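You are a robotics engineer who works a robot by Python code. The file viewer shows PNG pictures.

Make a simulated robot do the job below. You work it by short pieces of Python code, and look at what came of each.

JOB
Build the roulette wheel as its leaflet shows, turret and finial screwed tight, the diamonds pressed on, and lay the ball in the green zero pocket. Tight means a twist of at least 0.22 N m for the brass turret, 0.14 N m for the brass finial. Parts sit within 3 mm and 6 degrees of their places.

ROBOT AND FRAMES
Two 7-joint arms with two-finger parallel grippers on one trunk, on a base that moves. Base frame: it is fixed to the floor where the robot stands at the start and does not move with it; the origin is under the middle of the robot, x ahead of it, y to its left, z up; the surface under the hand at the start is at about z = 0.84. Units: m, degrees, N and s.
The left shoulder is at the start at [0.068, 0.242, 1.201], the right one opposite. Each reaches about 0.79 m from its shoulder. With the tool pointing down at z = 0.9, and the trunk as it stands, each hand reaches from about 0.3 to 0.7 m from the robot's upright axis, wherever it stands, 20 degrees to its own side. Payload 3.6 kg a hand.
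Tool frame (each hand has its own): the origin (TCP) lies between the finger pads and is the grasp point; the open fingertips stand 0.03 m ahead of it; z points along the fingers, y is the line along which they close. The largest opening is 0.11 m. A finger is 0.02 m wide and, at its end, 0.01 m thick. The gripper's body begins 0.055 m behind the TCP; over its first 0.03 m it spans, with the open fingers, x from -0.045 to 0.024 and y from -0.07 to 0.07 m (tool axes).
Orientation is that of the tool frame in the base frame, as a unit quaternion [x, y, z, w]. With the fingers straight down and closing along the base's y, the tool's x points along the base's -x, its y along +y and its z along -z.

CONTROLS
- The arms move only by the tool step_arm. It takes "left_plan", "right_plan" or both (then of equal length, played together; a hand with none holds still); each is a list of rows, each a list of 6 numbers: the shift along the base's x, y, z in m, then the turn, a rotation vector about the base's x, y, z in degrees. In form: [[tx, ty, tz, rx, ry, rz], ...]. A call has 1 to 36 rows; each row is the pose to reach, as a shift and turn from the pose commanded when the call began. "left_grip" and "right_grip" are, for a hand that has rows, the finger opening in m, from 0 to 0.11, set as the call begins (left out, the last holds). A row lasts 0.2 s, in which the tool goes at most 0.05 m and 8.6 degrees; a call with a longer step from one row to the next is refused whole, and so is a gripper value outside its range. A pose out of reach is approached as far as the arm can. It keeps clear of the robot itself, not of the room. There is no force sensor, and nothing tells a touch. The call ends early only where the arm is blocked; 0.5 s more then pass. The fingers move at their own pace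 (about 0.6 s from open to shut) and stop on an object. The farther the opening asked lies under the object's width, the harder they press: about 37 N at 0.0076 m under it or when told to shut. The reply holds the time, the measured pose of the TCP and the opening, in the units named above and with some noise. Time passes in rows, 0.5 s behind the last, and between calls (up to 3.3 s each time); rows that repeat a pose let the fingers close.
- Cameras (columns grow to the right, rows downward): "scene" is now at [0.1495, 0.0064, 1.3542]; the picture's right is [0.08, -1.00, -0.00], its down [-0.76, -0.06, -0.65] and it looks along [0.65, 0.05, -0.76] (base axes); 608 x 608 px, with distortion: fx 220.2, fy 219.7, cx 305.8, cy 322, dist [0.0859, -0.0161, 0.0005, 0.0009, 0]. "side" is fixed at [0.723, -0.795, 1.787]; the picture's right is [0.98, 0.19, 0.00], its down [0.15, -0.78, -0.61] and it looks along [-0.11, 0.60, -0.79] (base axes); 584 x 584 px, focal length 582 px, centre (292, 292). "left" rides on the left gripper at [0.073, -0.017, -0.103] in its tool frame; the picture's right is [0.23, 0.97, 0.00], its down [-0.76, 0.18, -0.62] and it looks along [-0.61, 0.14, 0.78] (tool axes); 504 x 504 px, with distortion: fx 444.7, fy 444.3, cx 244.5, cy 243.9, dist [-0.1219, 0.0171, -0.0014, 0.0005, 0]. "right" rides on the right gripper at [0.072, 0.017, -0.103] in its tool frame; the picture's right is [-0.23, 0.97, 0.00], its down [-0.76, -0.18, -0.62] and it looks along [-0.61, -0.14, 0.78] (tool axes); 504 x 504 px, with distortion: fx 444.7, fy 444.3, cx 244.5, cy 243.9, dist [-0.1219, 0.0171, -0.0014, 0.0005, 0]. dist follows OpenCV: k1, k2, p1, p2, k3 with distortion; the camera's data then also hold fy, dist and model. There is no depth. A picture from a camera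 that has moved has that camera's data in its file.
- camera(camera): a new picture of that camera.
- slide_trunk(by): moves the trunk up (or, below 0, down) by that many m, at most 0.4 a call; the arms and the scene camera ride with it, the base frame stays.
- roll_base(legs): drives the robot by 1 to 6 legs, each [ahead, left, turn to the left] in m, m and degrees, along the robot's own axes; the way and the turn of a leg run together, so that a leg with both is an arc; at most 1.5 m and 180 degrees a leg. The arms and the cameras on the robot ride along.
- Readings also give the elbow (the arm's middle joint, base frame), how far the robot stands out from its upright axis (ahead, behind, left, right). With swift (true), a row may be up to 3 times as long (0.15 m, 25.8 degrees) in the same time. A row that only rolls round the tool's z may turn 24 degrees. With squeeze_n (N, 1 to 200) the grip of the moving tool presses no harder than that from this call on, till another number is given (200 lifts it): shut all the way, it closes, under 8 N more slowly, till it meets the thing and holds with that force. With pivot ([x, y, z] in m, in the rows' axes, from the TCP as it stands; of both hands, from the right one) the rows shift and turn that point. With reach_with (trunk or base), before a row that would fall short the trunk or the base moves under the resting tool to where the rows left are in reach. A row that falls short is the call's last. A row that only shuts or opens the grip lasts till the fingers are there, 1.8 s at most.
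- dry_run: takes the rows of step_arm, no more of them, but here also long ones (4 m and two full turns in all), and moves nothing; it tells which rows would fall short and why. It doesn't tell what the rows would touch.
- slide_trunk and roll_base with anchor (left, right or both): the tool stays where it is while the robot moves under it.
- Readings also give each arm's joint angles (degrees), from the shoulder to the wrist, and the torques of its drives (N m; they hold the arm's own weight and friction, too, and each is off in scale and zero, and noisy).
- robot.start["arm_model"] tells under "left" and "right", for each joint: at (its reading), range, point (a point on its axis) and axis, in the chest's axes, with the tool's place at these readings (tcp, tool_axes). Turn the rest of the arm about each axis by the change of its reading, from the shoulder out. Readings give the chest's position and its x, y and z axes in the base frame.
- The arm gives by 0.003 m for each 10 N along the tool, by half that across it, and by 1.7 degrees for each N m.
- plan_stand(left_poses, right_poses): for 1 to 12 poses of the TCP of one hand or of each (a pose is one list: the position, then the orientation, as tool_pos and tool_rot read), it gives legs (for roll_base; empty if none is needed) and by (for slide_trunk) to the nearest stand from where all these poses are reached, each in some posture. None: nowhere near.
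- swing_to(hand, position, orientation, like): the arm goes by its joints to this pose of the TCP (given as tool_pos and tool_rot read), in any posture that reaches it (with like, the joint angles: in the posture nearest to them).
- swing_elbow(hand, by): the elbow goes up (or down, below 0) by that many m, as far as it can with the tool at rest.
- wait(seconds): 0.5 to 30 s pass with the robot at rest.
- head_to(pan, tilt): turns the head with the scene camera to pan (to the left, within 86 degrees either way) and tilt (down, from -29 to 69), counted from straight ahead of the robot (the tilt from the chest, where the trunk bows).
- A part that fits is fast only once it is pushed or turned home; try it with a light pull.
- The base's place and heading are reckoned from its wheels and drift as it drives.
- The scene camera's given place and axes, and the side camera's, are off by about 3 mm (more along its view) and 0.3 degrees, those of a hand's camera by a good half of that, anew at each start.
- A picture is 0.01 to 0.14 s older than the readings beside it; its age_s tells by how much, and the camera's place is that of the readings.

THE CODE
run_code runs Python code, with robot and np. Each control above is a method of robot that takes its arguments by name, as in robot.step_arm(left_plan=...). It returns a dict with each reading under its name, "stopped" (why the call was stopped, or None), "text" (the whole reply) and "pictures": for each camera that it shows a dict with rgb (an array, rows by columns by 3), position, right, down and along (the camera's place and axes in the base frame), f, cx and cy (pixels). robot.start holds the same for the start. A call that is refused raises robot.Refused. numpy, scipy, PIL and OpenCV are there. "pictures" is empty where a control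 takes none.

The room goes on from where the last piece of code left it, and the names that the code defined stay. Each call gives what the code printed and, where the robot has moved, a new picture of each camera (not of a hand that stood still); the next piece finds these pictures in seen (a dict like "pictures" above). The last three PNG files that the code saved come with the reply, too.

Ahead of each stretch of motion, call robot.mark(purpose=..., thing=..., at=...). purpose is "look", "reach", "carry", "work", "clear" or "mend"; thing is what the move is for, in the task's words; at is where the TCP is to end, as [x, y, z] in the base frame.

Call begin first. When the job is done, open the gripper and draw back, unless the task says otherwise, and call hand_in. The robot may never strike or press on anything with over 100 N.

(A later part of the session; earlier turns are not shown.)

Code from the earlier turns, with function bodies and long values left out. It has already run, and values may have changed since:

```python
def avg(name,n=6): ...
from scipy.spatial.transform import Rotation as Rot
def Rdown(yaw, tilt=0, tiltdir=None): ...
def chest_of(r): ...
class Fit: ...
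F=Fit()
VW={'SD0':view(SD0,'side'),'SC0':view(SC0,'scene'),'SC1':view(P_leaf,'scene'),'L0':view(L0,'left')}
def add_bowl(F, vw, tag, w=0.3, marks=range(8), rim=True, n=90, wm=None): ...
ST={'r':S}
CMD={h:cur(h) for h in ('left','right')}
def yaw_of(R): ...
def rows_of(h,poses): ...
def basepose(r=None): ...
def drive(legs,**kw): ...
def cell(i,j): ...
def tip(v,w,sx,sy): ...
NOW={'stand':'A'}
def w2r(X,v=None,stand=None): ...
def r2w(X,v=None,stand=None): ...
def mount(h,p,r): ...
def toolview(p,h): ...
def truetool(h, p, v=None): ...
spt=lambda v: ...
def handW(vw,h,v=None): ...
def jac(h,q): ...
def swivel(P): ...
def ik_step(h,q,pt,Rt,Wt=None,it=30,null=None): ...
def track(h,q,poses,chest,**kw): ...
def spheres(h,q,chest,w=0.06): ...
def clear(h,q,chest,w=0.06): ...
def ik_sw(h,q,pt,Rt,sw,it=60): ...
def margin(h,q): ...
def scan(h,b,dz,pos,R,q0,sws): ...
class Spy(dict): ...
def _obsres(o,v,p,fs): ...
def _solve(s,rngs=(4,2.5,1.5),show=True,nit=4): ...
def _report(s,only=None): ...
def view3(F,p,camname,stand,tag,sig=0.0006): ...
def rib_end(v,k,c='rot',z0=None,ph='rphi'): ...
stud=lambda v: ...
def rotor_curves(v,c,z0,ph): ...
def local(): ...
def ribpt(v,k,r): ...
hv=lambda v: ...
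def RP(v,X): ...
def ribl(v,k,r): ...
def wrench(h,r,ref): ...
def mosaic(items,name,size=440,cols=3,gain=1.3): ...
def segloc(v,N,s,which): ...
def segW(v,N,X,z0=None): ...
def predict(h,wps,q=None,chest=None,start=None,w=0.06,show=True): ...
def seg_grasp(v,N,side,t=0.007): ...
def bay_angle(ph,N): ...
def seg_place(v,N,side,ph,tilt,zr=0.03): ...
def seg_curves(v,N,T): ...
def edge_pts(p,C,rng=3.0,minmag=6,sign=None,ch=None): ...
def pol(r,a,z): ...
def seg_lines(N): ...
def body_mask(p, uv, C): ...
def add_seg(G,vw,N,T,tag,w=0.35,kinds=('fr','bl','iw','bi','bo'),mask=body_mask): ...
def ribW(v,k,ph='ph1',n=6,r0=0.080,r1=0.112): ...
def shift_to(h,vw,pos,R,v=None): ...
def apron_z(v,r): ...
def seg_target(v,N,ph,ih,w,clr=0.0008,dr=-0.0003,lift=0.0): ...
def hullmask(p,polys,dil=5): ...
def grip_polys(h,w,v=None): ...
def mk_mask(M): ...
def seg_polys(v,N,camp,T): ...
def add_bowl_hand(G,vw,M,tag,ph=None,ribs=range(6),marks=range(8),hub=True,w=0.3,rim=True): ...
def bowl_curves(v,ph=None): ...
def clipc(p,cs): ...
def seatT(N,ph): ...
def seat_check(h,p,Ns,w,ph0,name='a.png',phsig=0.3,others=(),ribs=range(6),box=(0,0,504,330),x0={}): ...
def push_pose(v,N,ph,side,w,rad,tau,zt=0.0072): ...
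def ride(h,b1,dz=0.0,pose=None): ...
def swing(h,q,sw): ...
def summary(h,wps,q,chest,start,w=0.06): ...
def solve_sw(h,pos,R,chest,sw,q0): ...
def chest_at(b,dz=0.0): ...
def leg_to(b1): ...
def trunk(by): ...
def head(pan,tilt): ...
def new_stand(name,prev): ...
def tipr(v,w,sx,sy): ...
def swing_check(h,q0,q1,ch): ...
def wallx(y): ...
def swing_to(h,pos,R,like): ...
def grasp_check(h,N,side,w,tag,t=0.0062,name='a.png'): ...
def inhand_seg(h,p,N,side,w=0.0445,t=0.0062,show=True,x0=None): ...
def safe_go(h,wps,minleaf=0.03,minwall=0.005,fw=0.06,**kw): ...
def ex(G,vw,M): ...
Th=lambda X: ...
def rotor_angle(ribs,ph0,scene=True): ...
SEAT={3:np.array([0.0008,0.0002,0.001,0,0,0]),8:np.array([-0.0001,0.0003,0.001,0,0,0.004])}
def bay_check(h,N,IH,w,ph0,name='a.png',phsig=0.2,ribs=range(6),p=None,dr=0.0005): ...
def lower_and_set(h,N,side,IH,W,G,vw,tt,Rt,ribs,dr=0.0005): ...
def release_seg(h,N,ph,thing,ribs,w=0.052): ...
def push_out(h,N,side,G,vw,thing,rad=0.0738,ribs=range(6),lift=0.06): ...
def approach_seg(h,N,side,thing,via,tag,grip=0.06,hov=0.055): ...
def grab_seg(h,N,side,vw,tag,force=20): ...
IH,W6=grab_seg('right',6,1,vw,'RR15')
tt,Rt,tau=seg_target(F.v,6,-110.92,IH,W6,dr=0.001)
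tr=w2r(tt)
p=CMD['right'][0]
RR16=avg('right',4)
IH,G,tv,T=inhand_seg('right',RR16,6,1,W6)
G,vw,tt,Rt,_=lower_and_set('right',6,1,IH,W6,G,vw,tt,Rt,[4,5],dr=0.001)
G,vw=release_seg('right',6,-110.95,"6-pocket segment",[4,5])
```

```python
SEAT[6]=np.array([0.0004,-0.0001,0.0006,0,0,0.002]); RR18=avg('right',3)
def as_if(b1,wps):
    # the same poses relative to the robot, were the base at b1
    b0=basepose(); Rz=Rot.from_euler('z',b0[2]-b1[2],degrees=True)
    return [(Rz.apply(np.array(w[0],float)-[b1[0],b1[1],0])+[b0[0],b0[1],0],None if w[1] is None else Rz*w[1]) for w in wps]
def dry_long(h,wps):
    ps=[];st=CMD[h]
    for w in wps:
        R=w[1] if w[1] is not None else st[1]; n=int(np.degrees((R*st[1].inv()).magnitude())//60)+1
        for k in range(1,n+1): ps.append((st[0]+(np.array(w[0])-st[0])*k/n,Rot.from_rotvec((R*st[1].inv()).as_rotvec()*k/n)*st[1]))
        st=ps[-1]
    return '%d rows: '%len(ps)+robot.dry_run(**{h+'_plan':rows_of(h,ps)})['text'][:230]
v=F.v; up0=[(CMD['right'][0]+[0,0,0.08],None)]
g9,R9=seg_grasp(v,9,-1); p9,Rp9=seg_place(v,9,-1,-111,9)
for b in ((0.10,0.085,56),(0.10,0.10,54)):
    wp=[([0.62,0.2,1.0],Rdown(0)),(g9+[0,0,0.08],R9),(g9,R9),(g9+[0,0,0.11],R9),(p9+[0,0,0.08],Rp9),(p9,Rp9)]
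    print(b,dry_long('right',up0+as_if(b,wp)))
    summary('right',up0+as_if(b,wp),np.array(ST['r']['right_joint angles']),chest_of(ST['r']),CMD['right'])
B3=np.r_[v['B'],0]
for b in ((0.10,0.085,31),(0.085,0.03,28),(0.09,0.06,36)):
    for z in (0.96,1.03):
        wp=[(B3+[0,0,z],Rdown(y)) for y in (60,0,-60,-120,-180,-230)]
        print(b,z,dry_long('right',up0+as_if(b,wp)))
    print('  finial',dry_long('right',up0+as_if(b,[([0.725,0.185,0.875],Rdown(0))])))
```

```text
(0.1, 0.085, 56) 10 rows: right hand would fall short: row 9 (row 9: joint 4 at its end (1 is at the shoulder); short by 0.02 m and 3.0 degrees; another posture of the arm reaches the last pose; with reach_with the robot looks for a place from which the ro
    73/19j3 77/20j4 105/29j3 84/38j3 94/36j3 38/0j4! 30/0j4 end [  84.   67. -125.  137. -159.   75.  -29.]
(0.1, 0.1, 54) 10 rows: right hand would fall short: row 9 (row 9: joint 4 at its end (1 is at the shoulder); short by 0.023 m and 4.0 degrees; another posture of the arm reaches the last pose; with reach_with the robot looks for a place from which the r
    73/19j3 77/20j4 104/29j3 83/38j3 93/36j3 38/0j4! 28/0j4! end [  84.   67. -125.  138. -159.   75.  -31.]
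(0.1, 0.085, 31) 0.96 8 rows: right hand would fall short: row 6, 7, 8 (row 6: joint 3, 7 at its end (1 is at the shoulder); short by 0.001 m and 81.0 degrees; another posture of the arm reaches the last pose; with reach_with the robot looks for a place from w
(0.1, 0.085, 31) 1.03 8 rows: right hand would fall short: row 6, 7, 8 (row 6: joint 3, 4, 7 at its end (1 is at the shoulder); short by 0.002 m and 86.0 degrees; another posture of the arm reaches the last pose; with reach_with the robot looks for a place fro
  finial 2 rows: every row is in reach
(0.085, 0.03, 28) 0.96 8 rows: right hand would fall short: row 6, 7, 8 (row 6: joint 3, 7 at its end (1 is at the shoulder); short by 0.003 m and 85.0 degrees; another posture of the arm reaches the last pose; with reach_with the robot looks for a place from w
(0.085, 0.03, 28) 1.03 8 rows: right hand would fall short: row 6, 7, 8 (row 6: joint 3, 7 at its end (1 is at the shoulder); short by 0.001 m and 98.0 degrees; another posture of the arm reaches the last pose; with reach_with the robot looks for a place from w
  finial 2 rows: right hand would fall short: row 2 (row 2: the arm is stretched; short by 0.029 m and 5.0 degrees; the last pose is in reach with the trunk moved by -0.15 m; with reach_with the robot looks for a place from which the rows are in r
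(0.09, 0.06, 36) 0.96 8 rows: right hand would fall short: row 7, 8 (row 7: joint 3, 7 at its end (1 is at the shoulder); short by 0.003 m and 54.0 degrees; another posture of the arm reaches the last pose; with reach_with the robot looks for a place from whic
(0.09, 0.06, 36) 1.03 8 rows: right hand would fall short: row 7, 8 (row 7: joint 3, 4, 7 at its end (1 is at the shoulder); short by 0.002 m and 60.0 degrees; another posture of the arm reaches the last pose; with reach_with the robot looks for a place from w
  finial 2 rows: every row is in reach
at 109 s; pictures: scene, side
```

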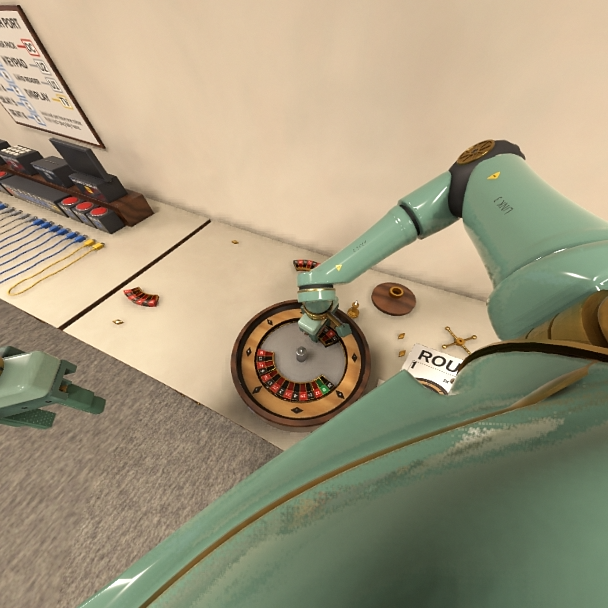

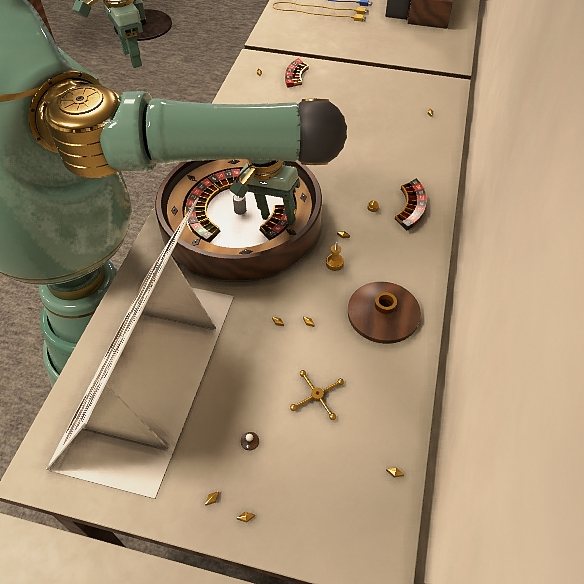

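```python
def rows_of(h,poses):
    p0,R0_=CMD[h]; out=[]; prev=np.zeros(3)
    for p,R in poses:
        rv=(R*R0_.inv()).as_rotvec(); n=np.linalg.norm(rv)
        if n>1e-6:
            c=[rv+rv/n*2*np.pi*k for k in (-1,0,1)]; rv=min(c,key=lambda x:np.linalg.norm(x-prev))
        prev=rv; out.append([float(x) for x in np.r_[p-p0,np.degrees(rv)]])
    return out
for z in (0.96,1.03):
    print(z,dry_long('right',up0+[(B3+[0,0,z],Rdown(y)) for y in (90,40,-10,-60,-110,-160,-210)]))
print('finial',dry_long('right',up0+[([0.725,0.185,0.872],Rdown(0))]))
print('d6',dry_long('right',up0+[([0.7,-0.1,1.0],Rdown(0)),([0.825,-0.425,0.872],Rdown(-40))]))
a=150; hp=B3+pol(0.10,a,0.885); Rh=Rdown(a-90,35,a+180); print('hold',dry_long('left',[(hp+Rh.apply([0,0,-0.1]),Rh),(hp+Rh.apply([0,0,-0.03]),Rh)]))
g9,R9=seg_grasp(v,9,-1); p9,Rp9=seg_place(v,9,-1,-111,9); g7,R7=seg_grasp(v,7,1); p7,Rp7=seg_place(v,7,1,-111,10)
print(yaw_of(R9),yaw_of(Rp9),yaw_of(R7),yaw_of(Rp7))
wp=[([0.62,0.2,1.0],Rdown(-80)),(g9+[0,0,0.08],R9),(g9,R9),(g9+[0,0,0.11],R9),(p9+[0,0,0.08],Rp9),(p9,Rp9),(p9+[0,0,0.08],Rp9),([0.58,0.45,1.0],Rdown(-60)),(g7+[0,0,0.1],R7),(g7,R7),(g7+[0,0,0.1],R7),([0.6,0.4,1.0],Rdown(-50)),([0.5,0.1,1.0],Rdown(0)),(p7+[0,0,0.07],Rp7),(p7,Rp7)]
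for b in ((0.115,0.27,-47),(0.115,0.25,-42),(0.115,0.22,-45)):
    print(b,dry_long('left',as_if(b,wp)))
    summary('left',wp,np.array(ST['r']['left_joint angles']),chest_at(b,0.075),ride('left',b))
```

```text
0.96 8 rows: every row is in reach
1.03 8 rows: every row is in reach
finial 3 rows: every row is in reach
d6 4 rows: every row is in reach
hold 2 rows: every row is in reach
-93.44177309951556 -30.729729729729755 -93.34789479873837 13.05405405405408
(0.115, 0.27, -47) 16 rows: left hand would fall short: row 9 (row 9: joint 4 at its end (1 is at the shoulder); short by 0.147 m and 15.0 degrees; another posture of the arm reaches the last pose; with reach_with the robot looks for a place from which the r
    222/17j4 320/33j4 446/44j4 440/45j5 202/14j4 204/16j4 202/14j4 233/0j4! 487/0j2! 487/3j3 487/2j2 472/4j4 158/7j4 74/0j7 70/3j7 end [  49.   23.  -67.  101.   79. -110.  161.]
(0.115, 0.25, -42) 16 rows: every row is in reach
    236/18j4 320/36j4 442/37j4 440/44j4 202/15j4 204/17j4 202/15j4 233/1j4 487/0j2! 487/2j2 487/0j2 472/3j2 158/9j4 74/2j7 70/5j7 end [  56.   22.  -76.  101.   81. -103.  160.]
(0.115, 0.22, -45) 16 rows: left hand would fall short: row 9, 10, 11, 12, 13 (row 9: joint 4 at its end (1 is at the shoulder); short by 0.224 m and 23.0 degrees; another posture of the arm reaches the last pose; with reach_with the robot looks for a place 
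    194/16j4 320/29j4 440/47j5 440/45j5 202/7j4 204/10j4 202/7j4 233/0j4! 449/0j2! 449/3j2 449/0j2 449/3j2 158/5j4 73/0j7! 70/1j7 end [  41.   26.  -61.  110.   79. -116.  162.]
at 109 s; pictures: scene, side
```

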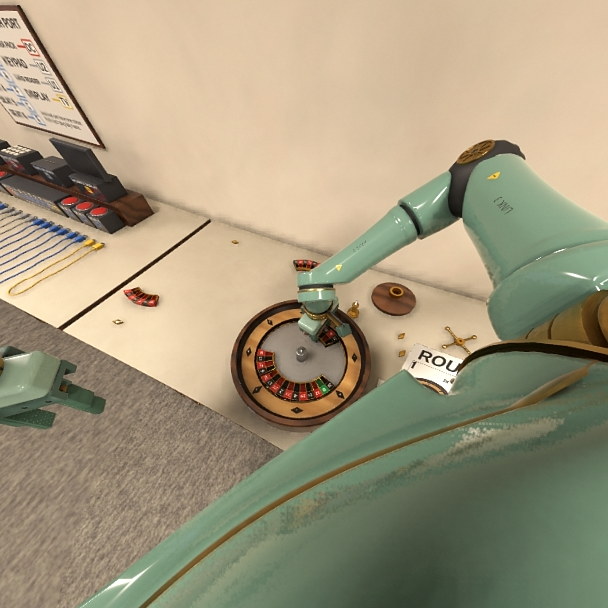

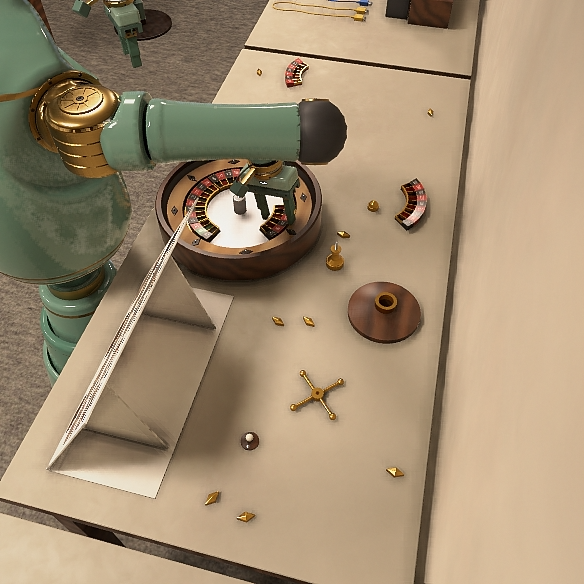

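```python
p,Rc=CMD['right']; up=Rc.apply([0,0,-1])
r=safe_go('right',[(p+up*0.012,None,0.01),(p+up*0.07,None,0.03),([0.63,0.04,1.0],Rdown(10))],v=0.04,w=8.2,grip=0.06) if False else None
r=safe_go('right',[(p+up*0.012,None,0.01),(p+up*0.07,None,0.03),([0.63,0.04,1.0],Rdown(10))],v=0.04,w=8.2)
RR19=avg('right',3)
robot.mark(purpose="reach", thing="9-pocket segment", at=list(g9))
r=drive([leg_to((0.10,0.125,50))])
new_stand('R2','R')
def locate(tag):
    pc_=avg('scene',5); VW[tag]=view3(F,pc_,'scene',NOW['stand'],tag,0.0008); add_bowl(F,VW[tag],tag)
    F.solve((5,2.5,1.2),show=('d_'+NOW['stand'],)); F.report(tag); return pc_
SCR3=locate('SCR3')
```

```text
model: leaf 0.074 wall 0.186 low 0.129 margin 19 j3 [ 103.   67. -117.  110. -118.   84. -117.]
right pos [0.6314 0.0389 1.    ] yaw 10.0 z-axis [-0.002 -0.002 -1.   ] w 0.0515 err mm [ 1.4 -1.1  0. ] 
   q [102.4, 67.3, -116.3, 109.5, -117.9, 84.5, -117.7] tau [10.83, -0.92, 7.0, -0.09, 0.0, -0.07, -0.08] elbow [0.633, -0.2332, 1.2861]
t 111.6 base [0.0965, -0.0913, 54.5] chest [0.1155, -0.0675, 1.2788] stopped: None
left pos [0.1819 0.5342 1.0951] yaw 34.6 z-axis [-0.001  0.004 -1.   ] w 0.0507 err mm [0. 0. 0.] 
   q [108.8, 51.5, -104.9, 127.6, 124.8, -98.3, 89.4] tau [10.04, -1.64, 6.79, -0.66, -0.1, 0.0, 0.02] elbow [-0.0895, 0.6286, 1.322]
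right pos [0.6417 0.2138 0.9998] yaw 5.4 z-axis [ 0.002 -0.002 -1.   ] w 0.0515 err mm [0. 0. 0.] 
   q [102.4, 67.2, -116.3, 109.6, -118.0, 84.6, -117.7] tau [10.27, -0.11, 7.24, 0.37, -0.07, -0.2, 0.01] elbow [0.6228, -0.0575, 1.2839]
t 114.2 base [0.1044, 0.1255, 50.1] chest [0.1196, 0.1495, 1.2793] stopped: None
d_R2 [-0.0001 -0.0002  0.0005] +- [0.0014 0.0022 0.0053]
 SCR3in n56 0.09/+0.04; SCR3out n57 0.13/-0.06; SCR3rim n57 0.11/-0.03; SCR3mk n78 0.12/-0.01;
at 114 s; pictures: scene, right, left, side
```

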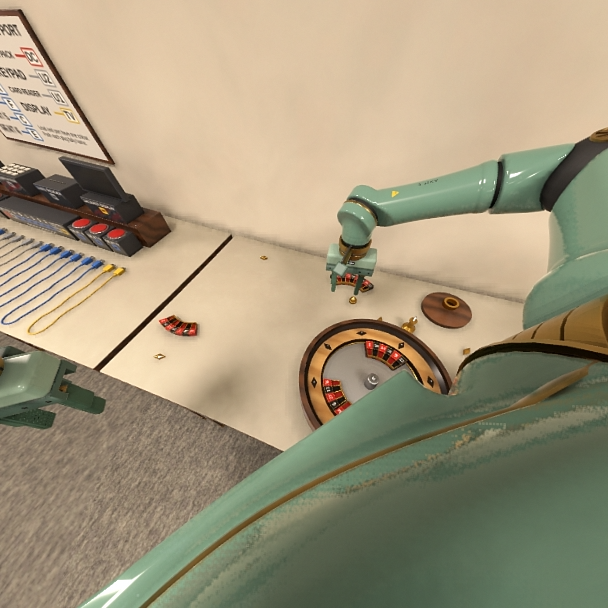

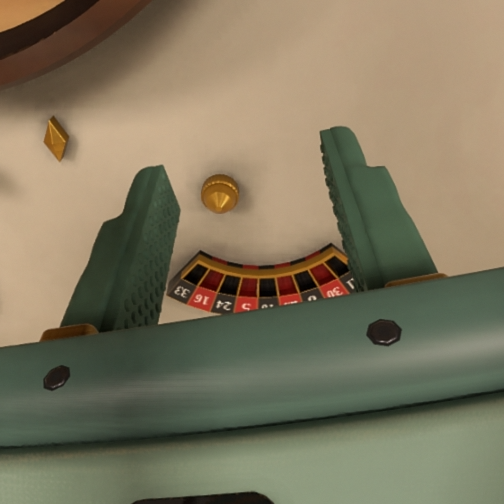

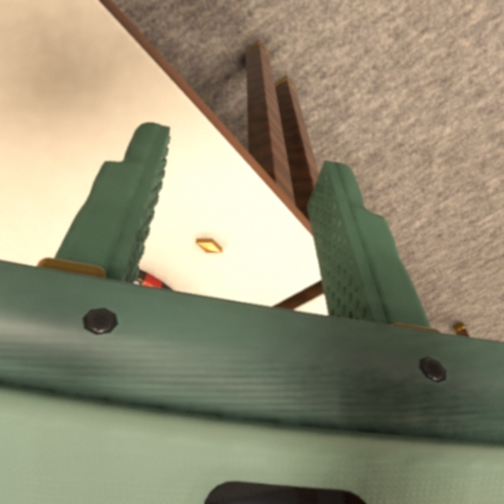

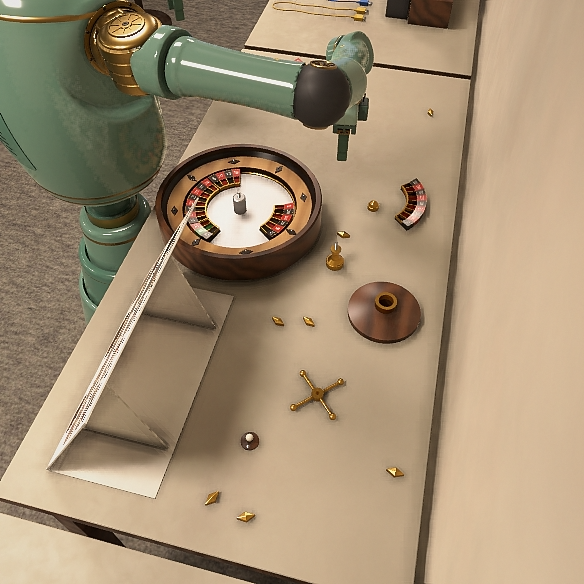

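```python
import inspect, time
from PIL import Image
for n in ['scene','side','right']:
    p=avg(n,3); Image.fromarray(np.clip(p['rgb'],0,255).astype(np.uint8)).resize((1100,1100),Image.BICUBIC).save(n+'.png')
print({k:np.round(x,4).tolist() for k,x in F.v.items() if not k.startswith('n_')})
print(CMD, SEAT)
```

```text
{'c_left': [0.001, 0.0032, -0.0017, 0.0004, 0.0002, 0.001], 'c_right': [-0.0007, -0.0027, 0.0, -0.0004, -0.001, 0.0], 'c_side': [-0.0034, -0.0006, 0.0013, 0.0002, 0.0022, -0.0005], 'c_scene': [0.0001, 0.0014, -0.0007, -0.0, -0.0034, -0.0017], 'B': [0.4378, 0.0903], 'ap_in': [0.125, 0.886], 'ap_out': [0.1579, 0.8906], 'rim': [0.1798, 0.908], 'rp': [0.1421], 'ph': [19.1273], 'mk': [0.0151, 0.0075], 'd_A': [0.0003, -0.0005, -0.0008], 'wash': [0.7027, 0.2972, 0.8504], 'wr': [0.0189, 0.0061], 'tab': [0.8386], 'rot': [0.655, 0.5021], 'rr': [0.1225, 0.1195], 'fg': [0.0097, 0.03, 0.0004, 0.0], 'rib0': [0.6666, 0.4265, 0.8478], 'e_left': [-0.0001, 0.0002, 0.0002, 0.0004, 0.0001, 0.0001], 'e_right': [-0.0001, -0.0, -0.0002, -0.0001, 0.0001, -0.0], 'sp': [0.9019, 0.0035], 'floor': [0.8525], 'rim_r': [0.1211, 0.0072], 'rphi': [-81.2478], 'ribr': [0.0754, 0.0068], 'hub': [0.0141, 0.0043, 0.044, 0.0571], 'sg': [0.0744, 0.0106, 0.0982, 0.011, 0.1183, 0.0146, 0.0014], 'S3': [0.3286, 0.5689, -27.42], 'S8': [0.7175, -0.5855, 86.6941], 'S4': [0.8294, -0.0779, 92.8583], 'S9': [0.7264, 0.2116, -3.4392], 'S6': [0.3738, 0.4377, -72.5185], 'S7': [0.5445, 0.6735, 176.6535], 'crs': [0.6766, -0.3118, 0.8506], 'sl': [0.0756, 0.0985, 0.1184], 'ph1': [-110.9935], 'zr': [0.8664], 'd_R': [-0.0006, 0.0005, -0.0019], 'fgr': [0.0096, 0.0301, 0.0007, 0.0], 'd_R2': [-0.0001, -0.0002, 0.0005]}
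{'left': (array([0.1819, 0.5342, 1.0951]), Rotation.from_matrix(array([[-0.8236, -0.5671, -0.0012],
                            [-0.5671,  0.8236,  0.0038],
                            [-0.0012,  0.0038, -1.    ]]))), 'right': (array([0.6417, 0.2138, 0.9998]), Rotation.from_matrix(array([[-0.9956, -0.0939,  0.0021],
                            [-0.0939,  0.9956, -0.0019],
                            [-0.0019, -0.0021, -1.    ]])))} {3: array([0.0008, 0.0002, 0.001 , 0.    , 0.    , 0.    ]), 8: array([-0.0003,  0.0005,  0.0009,  0.    ,  0.    ,  0.005 ]), 4: array([ 0.0008, -0.0006,  0.0008,  0.    ,  0.    ,  0.    ]), 6: array([ 0.0004, -0.0001,  0.0006,  0.    ,  0.    ,  0.002 ])}
at 114 s; pictures: scene.png, side.png, right.png
```

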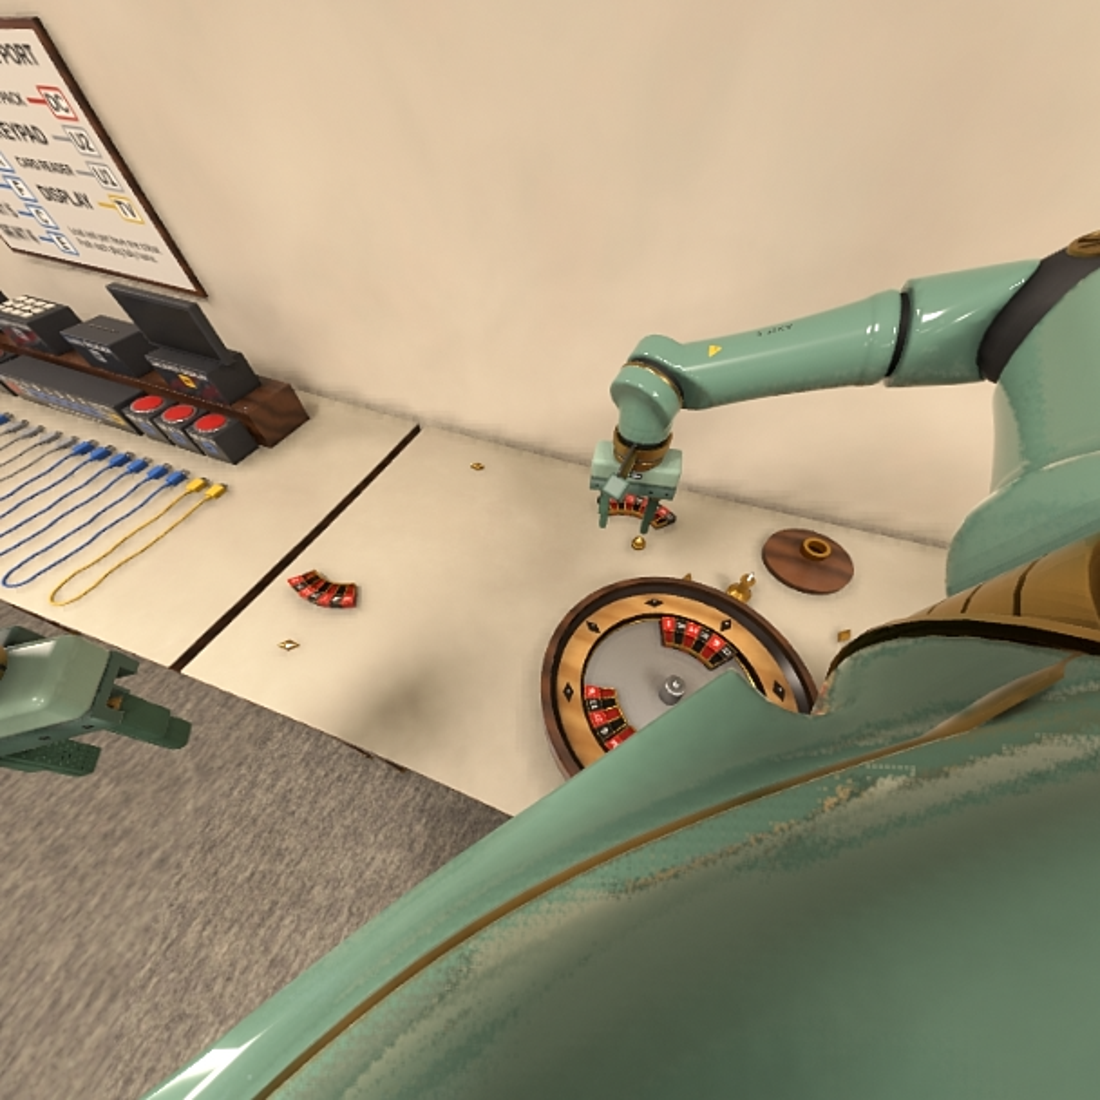

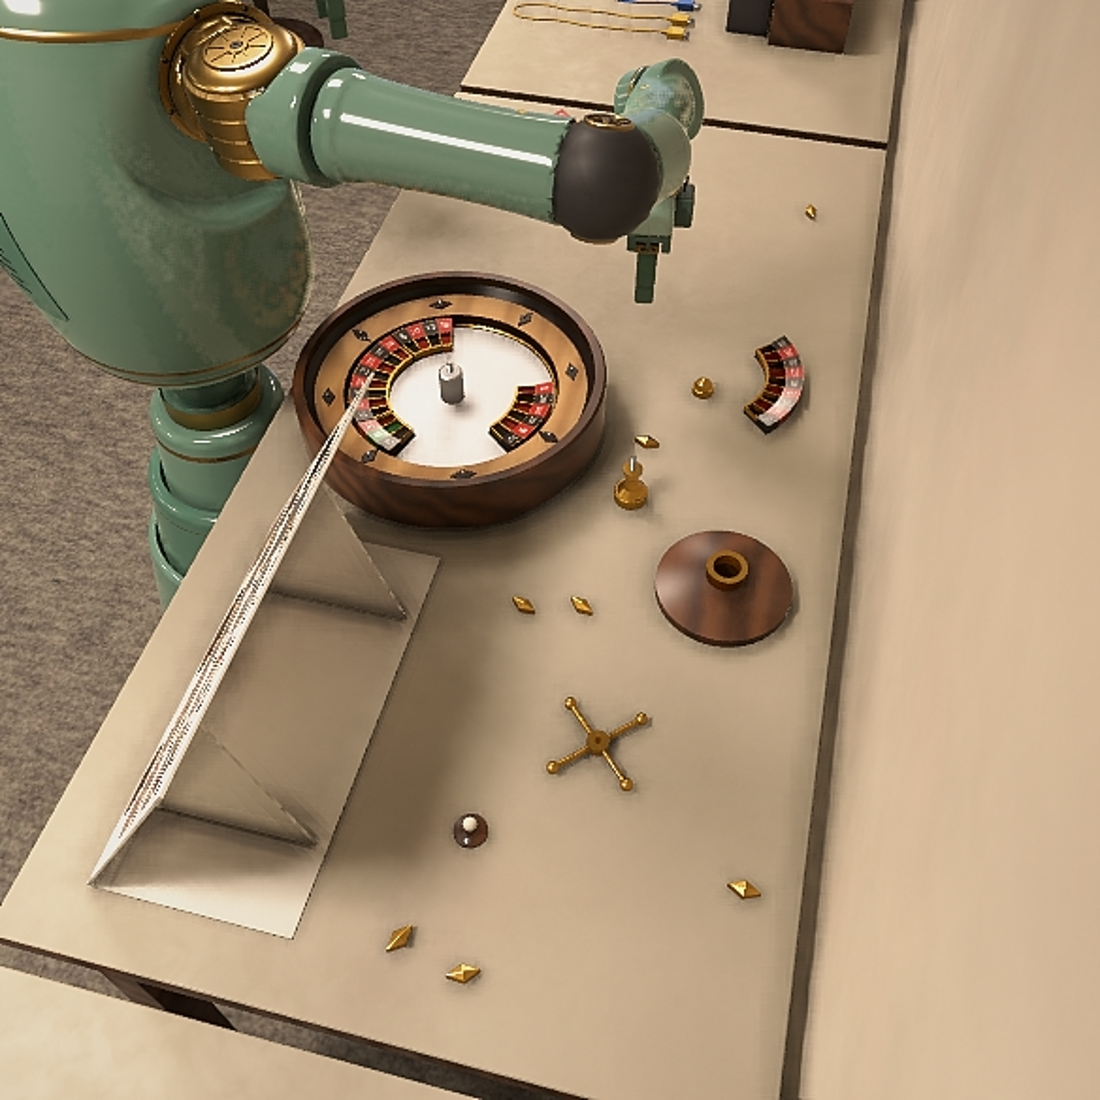

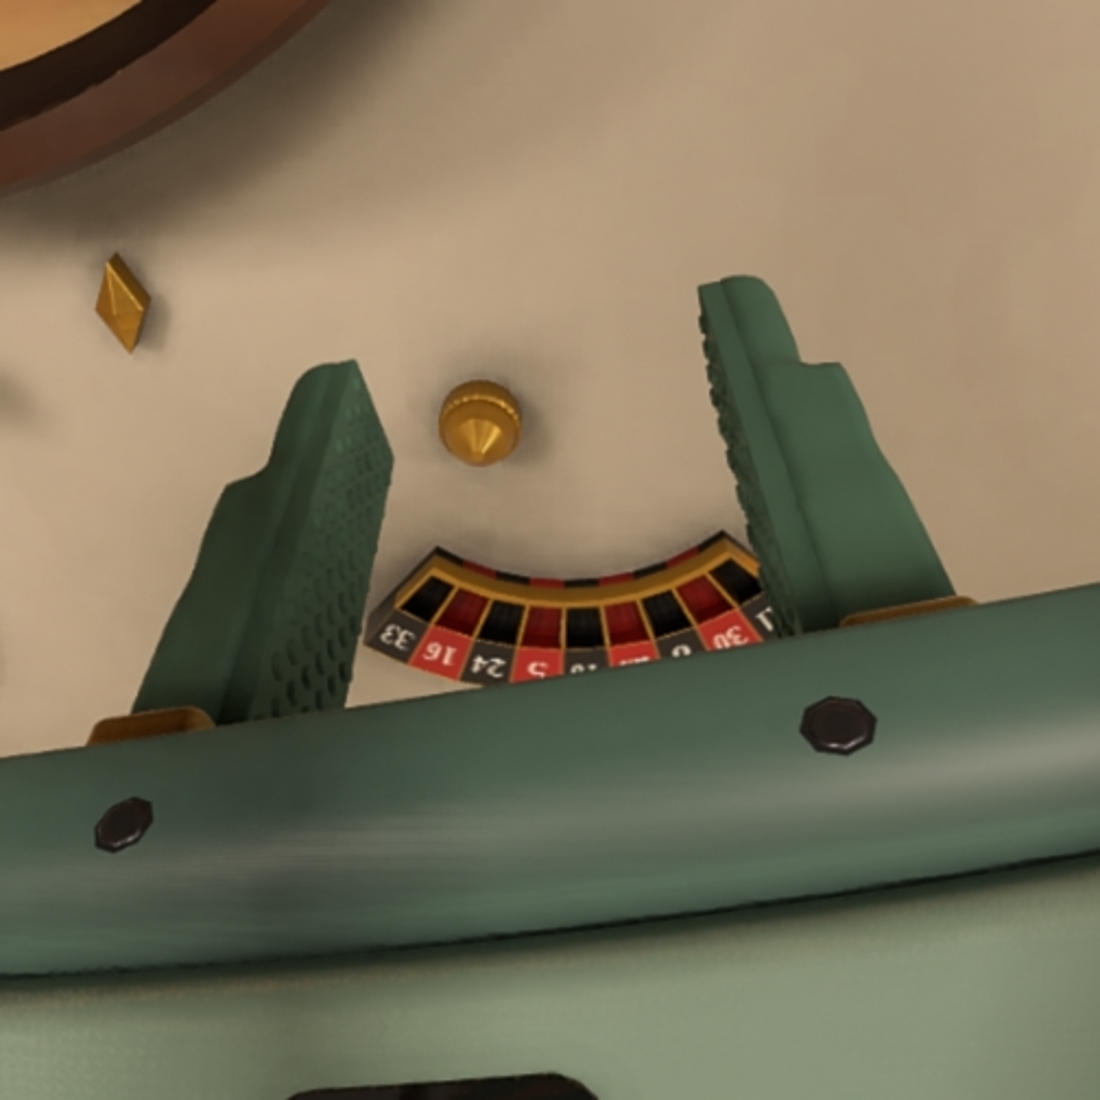

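```python
RR20=avg('right',8)
g,Rg=seg_grasp(F.v,9,-1,0.0062); gr=w2r(g); print(gr,yaw_of(Rg))
via=[((0.74,0.21,0.995),Rdown(-48))]
predict('right',via+[(gr+[0,0,0.085],Rg),(gr+[0,0,0.055],Rg),(gr,Rg),(gr+[0,0,0.05],Rg),((0.70,0.20,1.0),Rdown(-60))])
print(dry_long('right',via+[(gr+[0,0,0.085],Rg),(gr,Rg)]))
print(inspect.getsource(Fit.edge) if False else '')
import types
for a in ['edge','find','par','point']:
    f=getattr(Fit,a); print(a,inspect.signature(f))
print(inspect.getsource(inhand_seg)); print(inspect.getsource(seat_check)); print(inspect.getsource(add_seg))
```

```text
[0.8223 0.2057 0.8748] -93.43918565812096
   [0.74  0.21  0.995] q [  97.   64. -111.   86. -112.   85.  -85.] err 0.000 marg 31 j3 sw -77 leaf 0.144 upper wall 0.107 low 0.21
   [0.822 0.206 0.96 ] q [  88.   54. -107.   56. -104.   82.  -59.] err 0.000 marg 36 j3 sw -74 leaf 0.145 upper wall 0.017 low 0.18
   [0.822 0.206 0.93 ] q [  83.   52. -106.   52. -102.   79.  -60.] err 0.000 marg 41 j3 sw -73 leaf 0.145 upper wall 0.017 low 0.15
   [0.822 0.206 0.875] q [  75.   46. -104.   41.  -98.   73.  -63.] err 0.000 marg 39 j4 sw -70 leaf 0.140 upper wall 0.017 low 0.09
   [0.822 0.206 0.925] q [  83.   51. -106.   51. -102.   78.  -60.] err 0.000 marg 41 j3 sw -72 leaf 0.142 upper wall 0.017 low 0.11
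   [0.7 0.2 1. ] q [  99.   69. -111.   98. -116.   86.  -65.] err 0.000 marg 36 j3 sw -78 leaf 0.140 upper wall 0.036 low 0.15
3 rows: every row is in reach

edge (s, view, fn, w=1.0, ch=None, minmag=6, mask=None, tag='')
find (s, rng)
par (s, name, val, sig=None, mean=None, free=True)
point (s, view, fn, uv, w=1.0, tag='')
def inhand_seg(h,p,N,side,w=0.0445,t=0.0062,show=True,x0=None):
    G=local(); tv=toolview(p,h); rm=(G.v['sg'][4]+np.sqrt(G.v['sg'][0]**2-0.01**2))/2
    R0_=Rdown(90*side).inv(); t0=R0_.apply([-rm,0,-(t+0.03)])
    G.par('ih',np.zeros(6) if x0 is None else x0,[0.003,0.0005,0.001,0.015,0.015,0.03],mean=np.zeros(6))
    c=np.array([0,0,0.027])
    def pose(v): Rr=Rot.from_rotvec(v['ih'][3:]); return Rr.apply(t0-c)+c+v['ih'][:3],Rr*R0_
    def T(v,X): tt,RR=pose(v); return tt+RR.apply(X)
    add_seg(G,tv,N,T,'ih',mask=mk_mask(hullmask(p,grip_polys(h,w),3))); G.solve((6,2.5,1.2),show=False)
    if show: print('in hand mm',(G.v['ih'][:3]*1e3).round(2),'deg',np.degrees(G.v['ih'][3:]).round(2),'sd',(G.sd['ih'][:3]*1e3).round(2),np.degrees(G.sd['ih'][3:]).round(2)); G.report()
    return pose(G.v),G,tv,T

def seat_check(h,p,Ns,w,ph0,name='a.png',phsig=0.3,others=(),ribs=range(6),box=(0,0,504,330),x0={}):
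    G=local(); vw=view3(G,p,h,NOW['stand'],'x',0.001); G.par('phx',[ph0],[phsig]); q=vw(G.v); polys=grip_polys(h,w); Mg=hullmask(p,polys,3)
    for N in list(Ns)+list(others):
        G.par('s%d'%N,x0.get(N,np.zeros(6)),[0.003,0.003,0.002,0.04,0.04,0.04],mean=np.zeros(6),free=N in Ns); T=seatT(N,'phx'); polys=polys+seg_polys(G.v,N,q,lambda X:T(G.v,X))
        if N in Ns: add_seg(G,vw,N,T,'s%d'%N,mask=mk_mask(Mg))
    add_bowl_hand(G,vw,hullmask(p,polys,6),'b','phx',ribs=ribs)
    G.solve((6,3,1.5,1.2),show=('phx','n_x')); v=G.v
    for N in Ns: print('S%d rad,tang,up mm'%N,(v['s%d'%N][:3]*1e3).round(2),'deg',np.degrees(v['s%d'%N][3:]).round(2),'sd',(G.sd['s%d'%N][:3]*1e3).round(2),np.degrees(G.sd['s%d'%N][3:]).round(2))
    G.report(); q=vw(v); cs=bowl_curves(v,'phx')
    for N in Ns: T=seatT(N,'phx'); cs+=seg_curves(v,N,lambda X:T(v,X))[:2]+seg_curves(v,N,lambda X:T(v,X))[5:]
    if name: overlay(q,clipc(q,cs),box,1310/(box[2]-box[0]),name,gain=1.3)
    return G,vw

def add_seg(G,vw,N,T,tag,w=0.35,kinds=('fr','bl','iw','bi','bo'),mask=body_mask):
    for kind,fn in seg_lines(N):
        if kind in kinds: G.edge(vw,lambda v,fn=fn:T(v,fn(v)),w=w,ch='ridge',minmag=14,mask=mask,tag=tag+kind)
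at 114 s; pictures: scene, side
```

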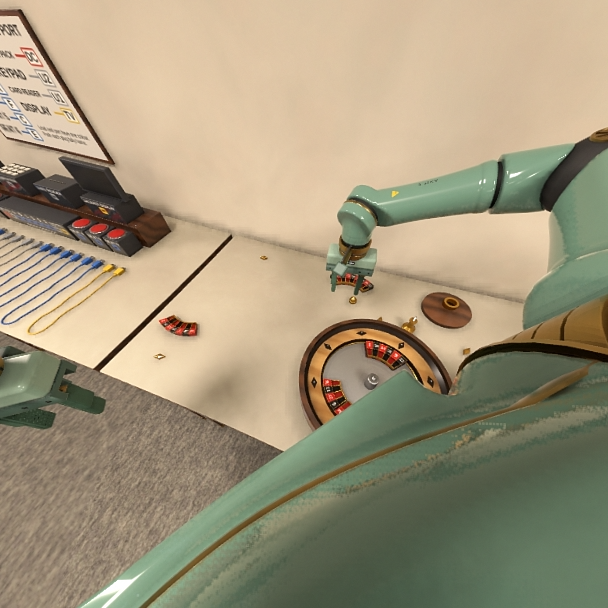

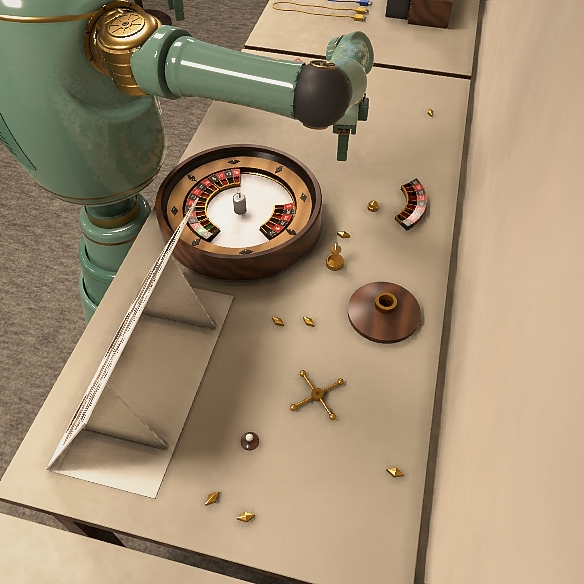

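```python
vw=approach_seg('right',9,-1,"9-pocket segment",via,'RR21'); RR21=avg('right',4)
```

```text
model: leaf 0.144 wall 0.017 low 0.146 margin 31 j3 [  84.   52. -106.   52. -102.   79.  -60.]
right pos [0.8247 0.2055 0.9301] yaw -93.2 z-axis [ 0.     0.006 -1.   ] w 0.06 err mm [ 2.4 -0.2  0.3] 
   q [82.5, 51.7, -103.4, 51.4, -103.8, 79.8, -60.7] tau [13.84, 3.01, 5.44, -1.11, -0.07, -0.25, -0.05] elbow [0.624, 0.0244, 1.2274]
t 117.7 base [0.1044, 0.1252, 50.1] chest [0.1197, 0.1491, 1.2789] stopped: None
S9 [ 0.7261  0.2116 -3.4329] +- [0.0008 0.0008 0.2181]
d_R2 [ 0.0007  0.0004 -0.0012] +- [0.001  0.0018 0.0032]
n_RR21 [ 0.      0.      0.      0.0004 -0.0003  0.0003] +- [0.0008 0.0008 0.0008 0.0009 0.0008 0.0007]
 RR21siw n10 0.14/+0.03; RR21sbi n19 0.06/+0.03; RR21sbo n19 0.08/-0.00; RR21sfr n39 0.05/-0.03; RR21sbl n27 0.18/+0.02;
at 118 s; pictures: scene, right, side, a.png
```

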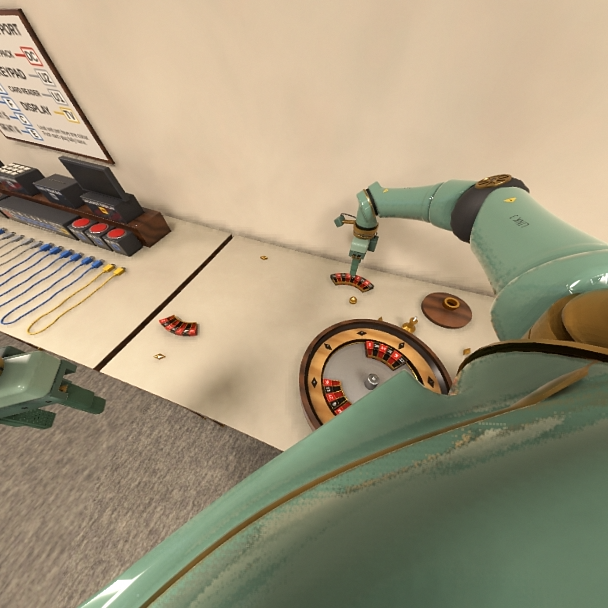

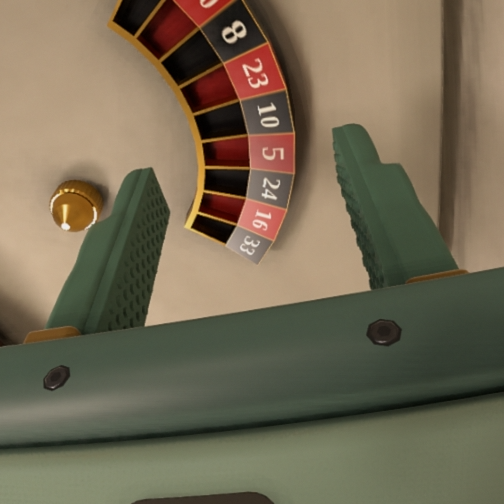

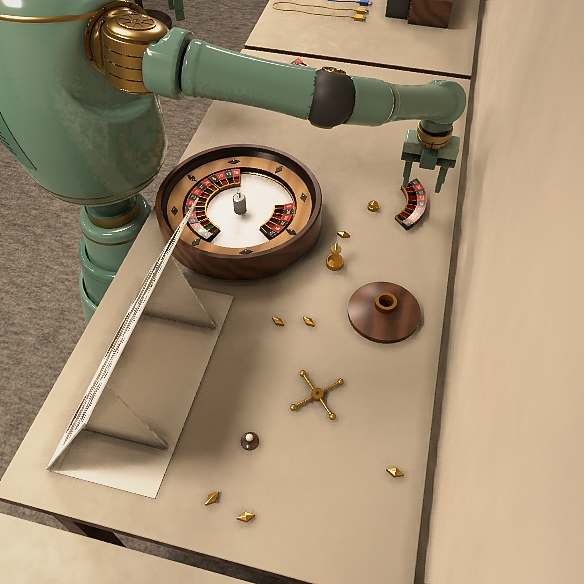

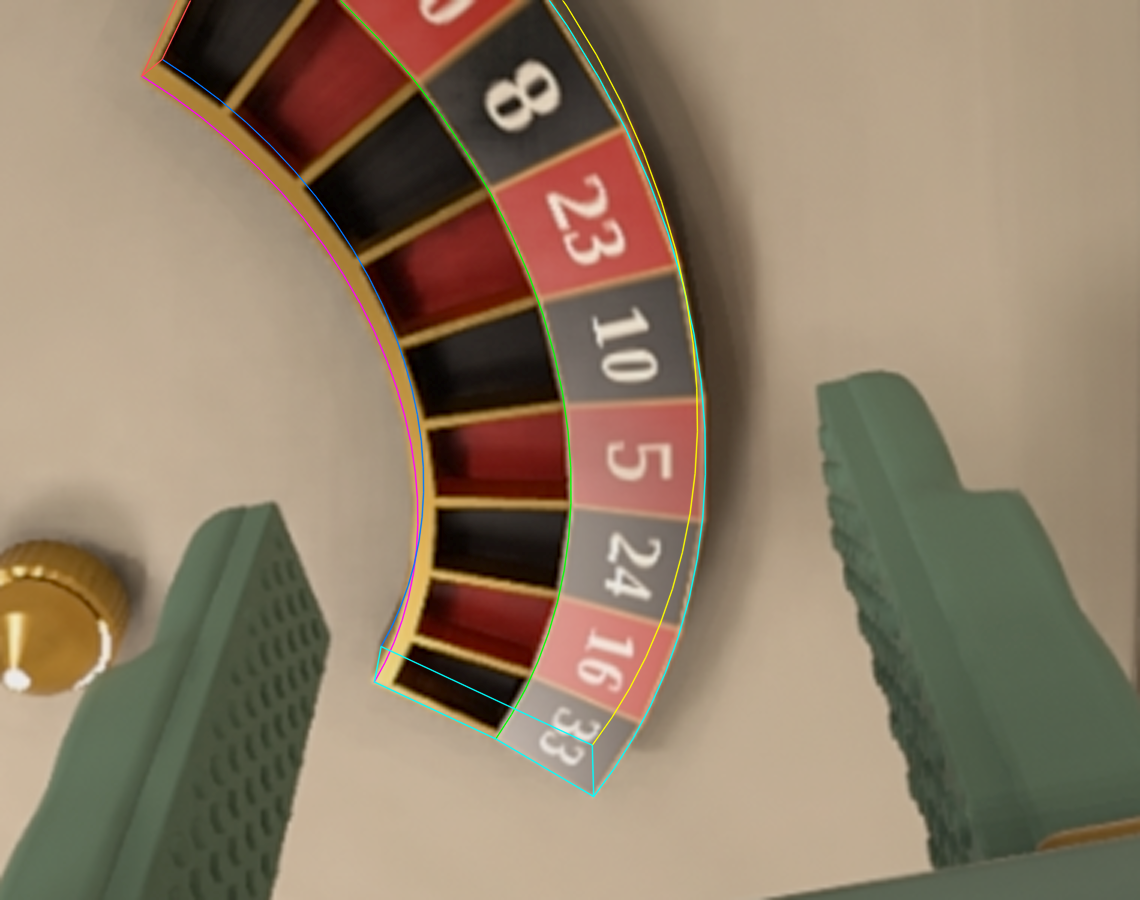

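```python
IH,W=grab_seg('right',9,-1,vw,'RR22'); RR22=avg('right',4)
```

```text
model: leaf 0.138 wall 0.017 low 0.091 margin 41 j4 [  75.   47. -102.   43. -101.   74.  -62.]
sg [0.0744 0.0107 0.0982 0.011  0.1183 0.0147 0.0015] +- [0.0003 0.0005 0.0004 0.0005 0.0004 0.0005 0.0002]
S9 [ 0.7261  0.2115 -3.3934] +- [0.0008 0.0008 0.1979]
n_RR22 [ 0.     -0.0001 -0.     -0.0003 -0.0006  0.0002] +- [0.0008 0.0008 0.0008 0.0006 0.0006 0.0005]
 RR22siw n9 0.18/+0.01; RR22sbi n21 0.11/+0.05; RR22sbo n13 0.11/+0.03; RR22sfr n40 0.05/-0.04; RR22sbl n24 0.16/+0.13;
tool-frame miss mm [ 1.1049  1.5385 -0.6945] [ 0.3085  0.2408 -0.15  ]
right pos [0.8213 0.2061 0.8749] yaw -93.6 z-axis [ 0.  0. -1.] w 0.045 err mm [ 0.5 -0.4 -0.5] 
   q [74.7, 46.3, -101.2, 42.1, -100.4, 74.0, -62.5] tau [15.0, 4.49, 4.7, -1.14, 0.0, -0.12, -0.04] elbow [0.6173, 0.0418, 1.1901]
t 120.0 base [0.1044, 0.1252, 50.1] chest [0.1199, 0.1491, 1.2788] stopped: None
in hand mm [-0.28  0.44 -0.71] deg [-0.06 -0.14 -0.12] sd [0.16 0.1  0.34] [0.48 0.32 0.14]
 ihiw n7 0.04/+0.00; ihbi n22 0.09/+0.07; ihbo n9 0.08/-0.02; ihfr n40 0.04/-0.03; ihbl n24 0.15/+0.09;
at 120 s; pictures: scene, right, side
```

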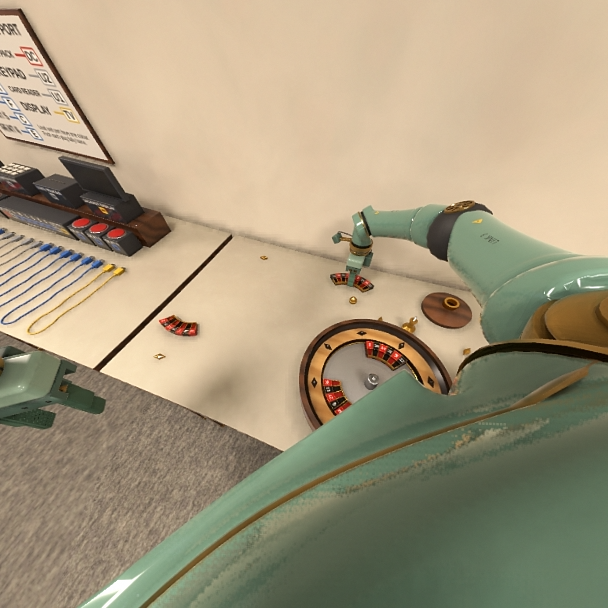

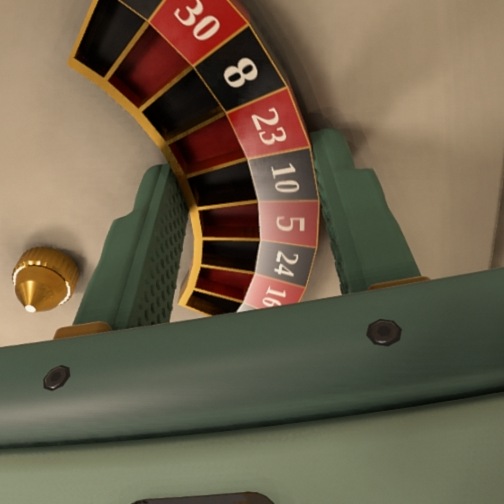

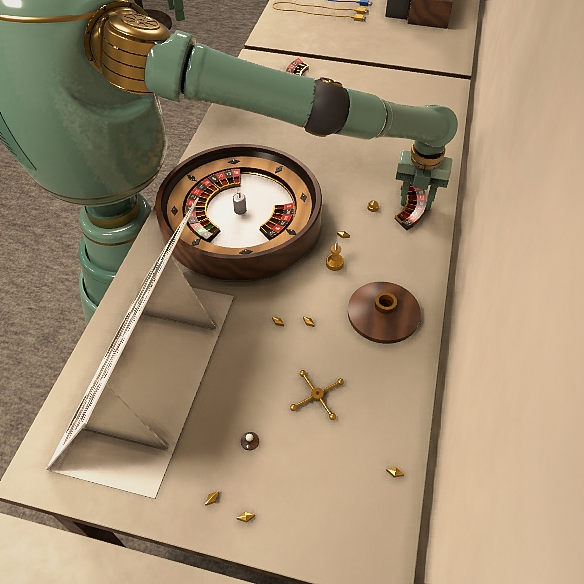

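```python
ph=F.v['ph1'][0]
tt9,Rt9,tau=seg_target(F.v,9,ph,IH,W,dr=0.001); print(tt9,yaw_of(Rt9),tau)
g7,Rg7=seg_grasp(F.v,7,1,0.0062)
rm=(F.v['sg'][4]+np.sqrt(F.v['sg'][0]**2-0.01**2))/2; R0_=Rdown(90).inv(); IH7=(R0_.apply([-rm,0,-0.0362]),R0_)
tt7,Rt7,tau7=seg_target(F.v,7,ph,IH7,0.0445,dr=0.001); print(g7,yaw_of(Rg7),tt7,yaw_of(Rt7),tau7)
def sim_anchor(h,q,pose,b0,b1,dz=0.075,n=20,w=0.06):
    worst=1;mg=(999,0)
    for k in range(1,n+1):
        b=np.array(b0)+(np.array(b1)-np.array(b0))*k/n; ch=chest_at(b,dz)
        o=track(h,q,[pose]*2,ch); q=o[-1][0]; worst=min(worst,clear(h,q,ch,w)[0]); mg=min(mg,margin(h,q))
    print('   anchor',h,'leaf %.3f'%worst,'marg %.0f j%d'%mg,q.round(0),'err %.4f'%o[-1][1]); return q
b0=basepose(); ch0=chest_of(ST['r'])
pr=(np.array([0.56,0.23,0.99]),Rdown(-40)); pl=(np.array([0.33,0.62,1.03]),Rdown(-10))
qr,_=summary('right',[(CMD['right'][0]+[0,0,0.05],None),((0.74,0.21,0.985),Rdown(-80)),pr],np.array(ST['r']['right_joint angles']),ch0,CMD['right'])
ql,_=summary('left',[pl],np.array(ST['r']['left_joint angles']),ch0,CMD['left'])
for b1 in [(0.09,0.08,9),(0.095,0.10,12),(0.095,0.12,8),(0.095,0.10,16)]:
    print(b1); ch=chest_at(b1,0.075)
    q1=sim_anchor('right',qr,pr,b0,b1); q2=sim_anchor('left',ql,pl,b0,b1)
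    summary('right',[(tt9+[0,0,0.03],Rt9),(tt9,None),(tt9+[0,0,0.07],None),((0.62,0.03,1.10),Rdown(-20))],q1,ch,pr)
    summary('left',[(g7+[0,0,0.06],Rg7),(g7,None),(g7+[0,0,0.12],None),((0.46,0.12,1.0),Rdown(0)),(tt7+[0,0,0.03],Rt7),(tt7,None)],q2,ch,pl)
```

```text
[0.4838 0.1683 0.9121] -30.8212808049972 8.9
[0.4485 0.6788 0.875 ] -93.35175511043971 [0.4582 0.002  0.9119] 13.060257185930078 9.3
    140/43j3 140/40j3 138/22j4 end [  95.   63. -111.  122. -126.   87.  -55.]
    599/21j4 end [  90.   28.  -94.   82.  118. -100.   26.]
(0.09, 0.08, 9)
   anchor right leaf 0.105 marg 15 j2 [  91.   -8. -105.   59. -112.   90.  -90.] err 0.0000
   anchor left leaf 0.512 marg 30 j4 [ 90.  96. -97. 114. 115. -95.  28.] err 0.0000
    69/20j2 50/31j2 65/32j2 105/36j2 end [ 109.   26. -110.   86. -104.   93. -123.]
    511/33j4 511/46j3 511/46j5 165/27j4 72/14j2 68/13j2 end [  82.   -9. -111.   82.   98.  -71.  119.]
(0.095, 0.1, 12)
   anchor right leaf 0.109 marg 24 j4 [  92.    1. -105.   72. -114.   89.  -84.] err 0.0000
   anchor left leaf 0.532 marg 28 j4 [ 90.  91. -97. 116. 114. -96.  32.] err 0.0000
    77/29j2 61/31j5 74/32j5 110/35j3 end [ 111.   34. -111.   93. -105.   93. -121.]
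    531/30j4 531/49j3 531/47j5 165/23j2 72/7j2 68/7j2 end [  81.  -16. -111.   76.  100.  -72.  117.]
(0.095, 0.12, 8)
   anchor right leaf 0.110 marg 22 j2 [  92.   -1. -106.   71. -113.   89.  -87.] err 0.0000
   anchor left leaf 0.538 marg 22 j4 [ 90.  98. -98. 122. 113. -95.  36.] err 0.0000
    72/27j2 53/32j5 67/33j5 107/36j3 end [ 110.   31. -111.   90. -104.   93. -125.]
    537/24j4 537/42j3 537/43j3 165/24j2 72/8j2 68/7j2 end [  82.  -15. -112.   75.  100.  -71.  120.]
(0.095, 0.1, 16)
   anchor right leaf 0.110 marg 24 j4 [  92.    7. -106.   77. -114.   88.  -80.] err 0.0000
   anchor left leaf 0.541 marg 31 j4 [ 90.  84. -97. 113. 115. -96.  33.] err 0.0000
    81/31j5 65/29j5 78/31j5 110/32j4 end [ 112.   40. -112.   98. -106.   93. -118.]
    540/33j4 540/53j5 540/48j5 165/19j2 72/3j2 68/2j2 end [  80.  -20. -111.   71.  102.  -72.  113.]
at 120 s; pictures: none, as the robot has not moved
```

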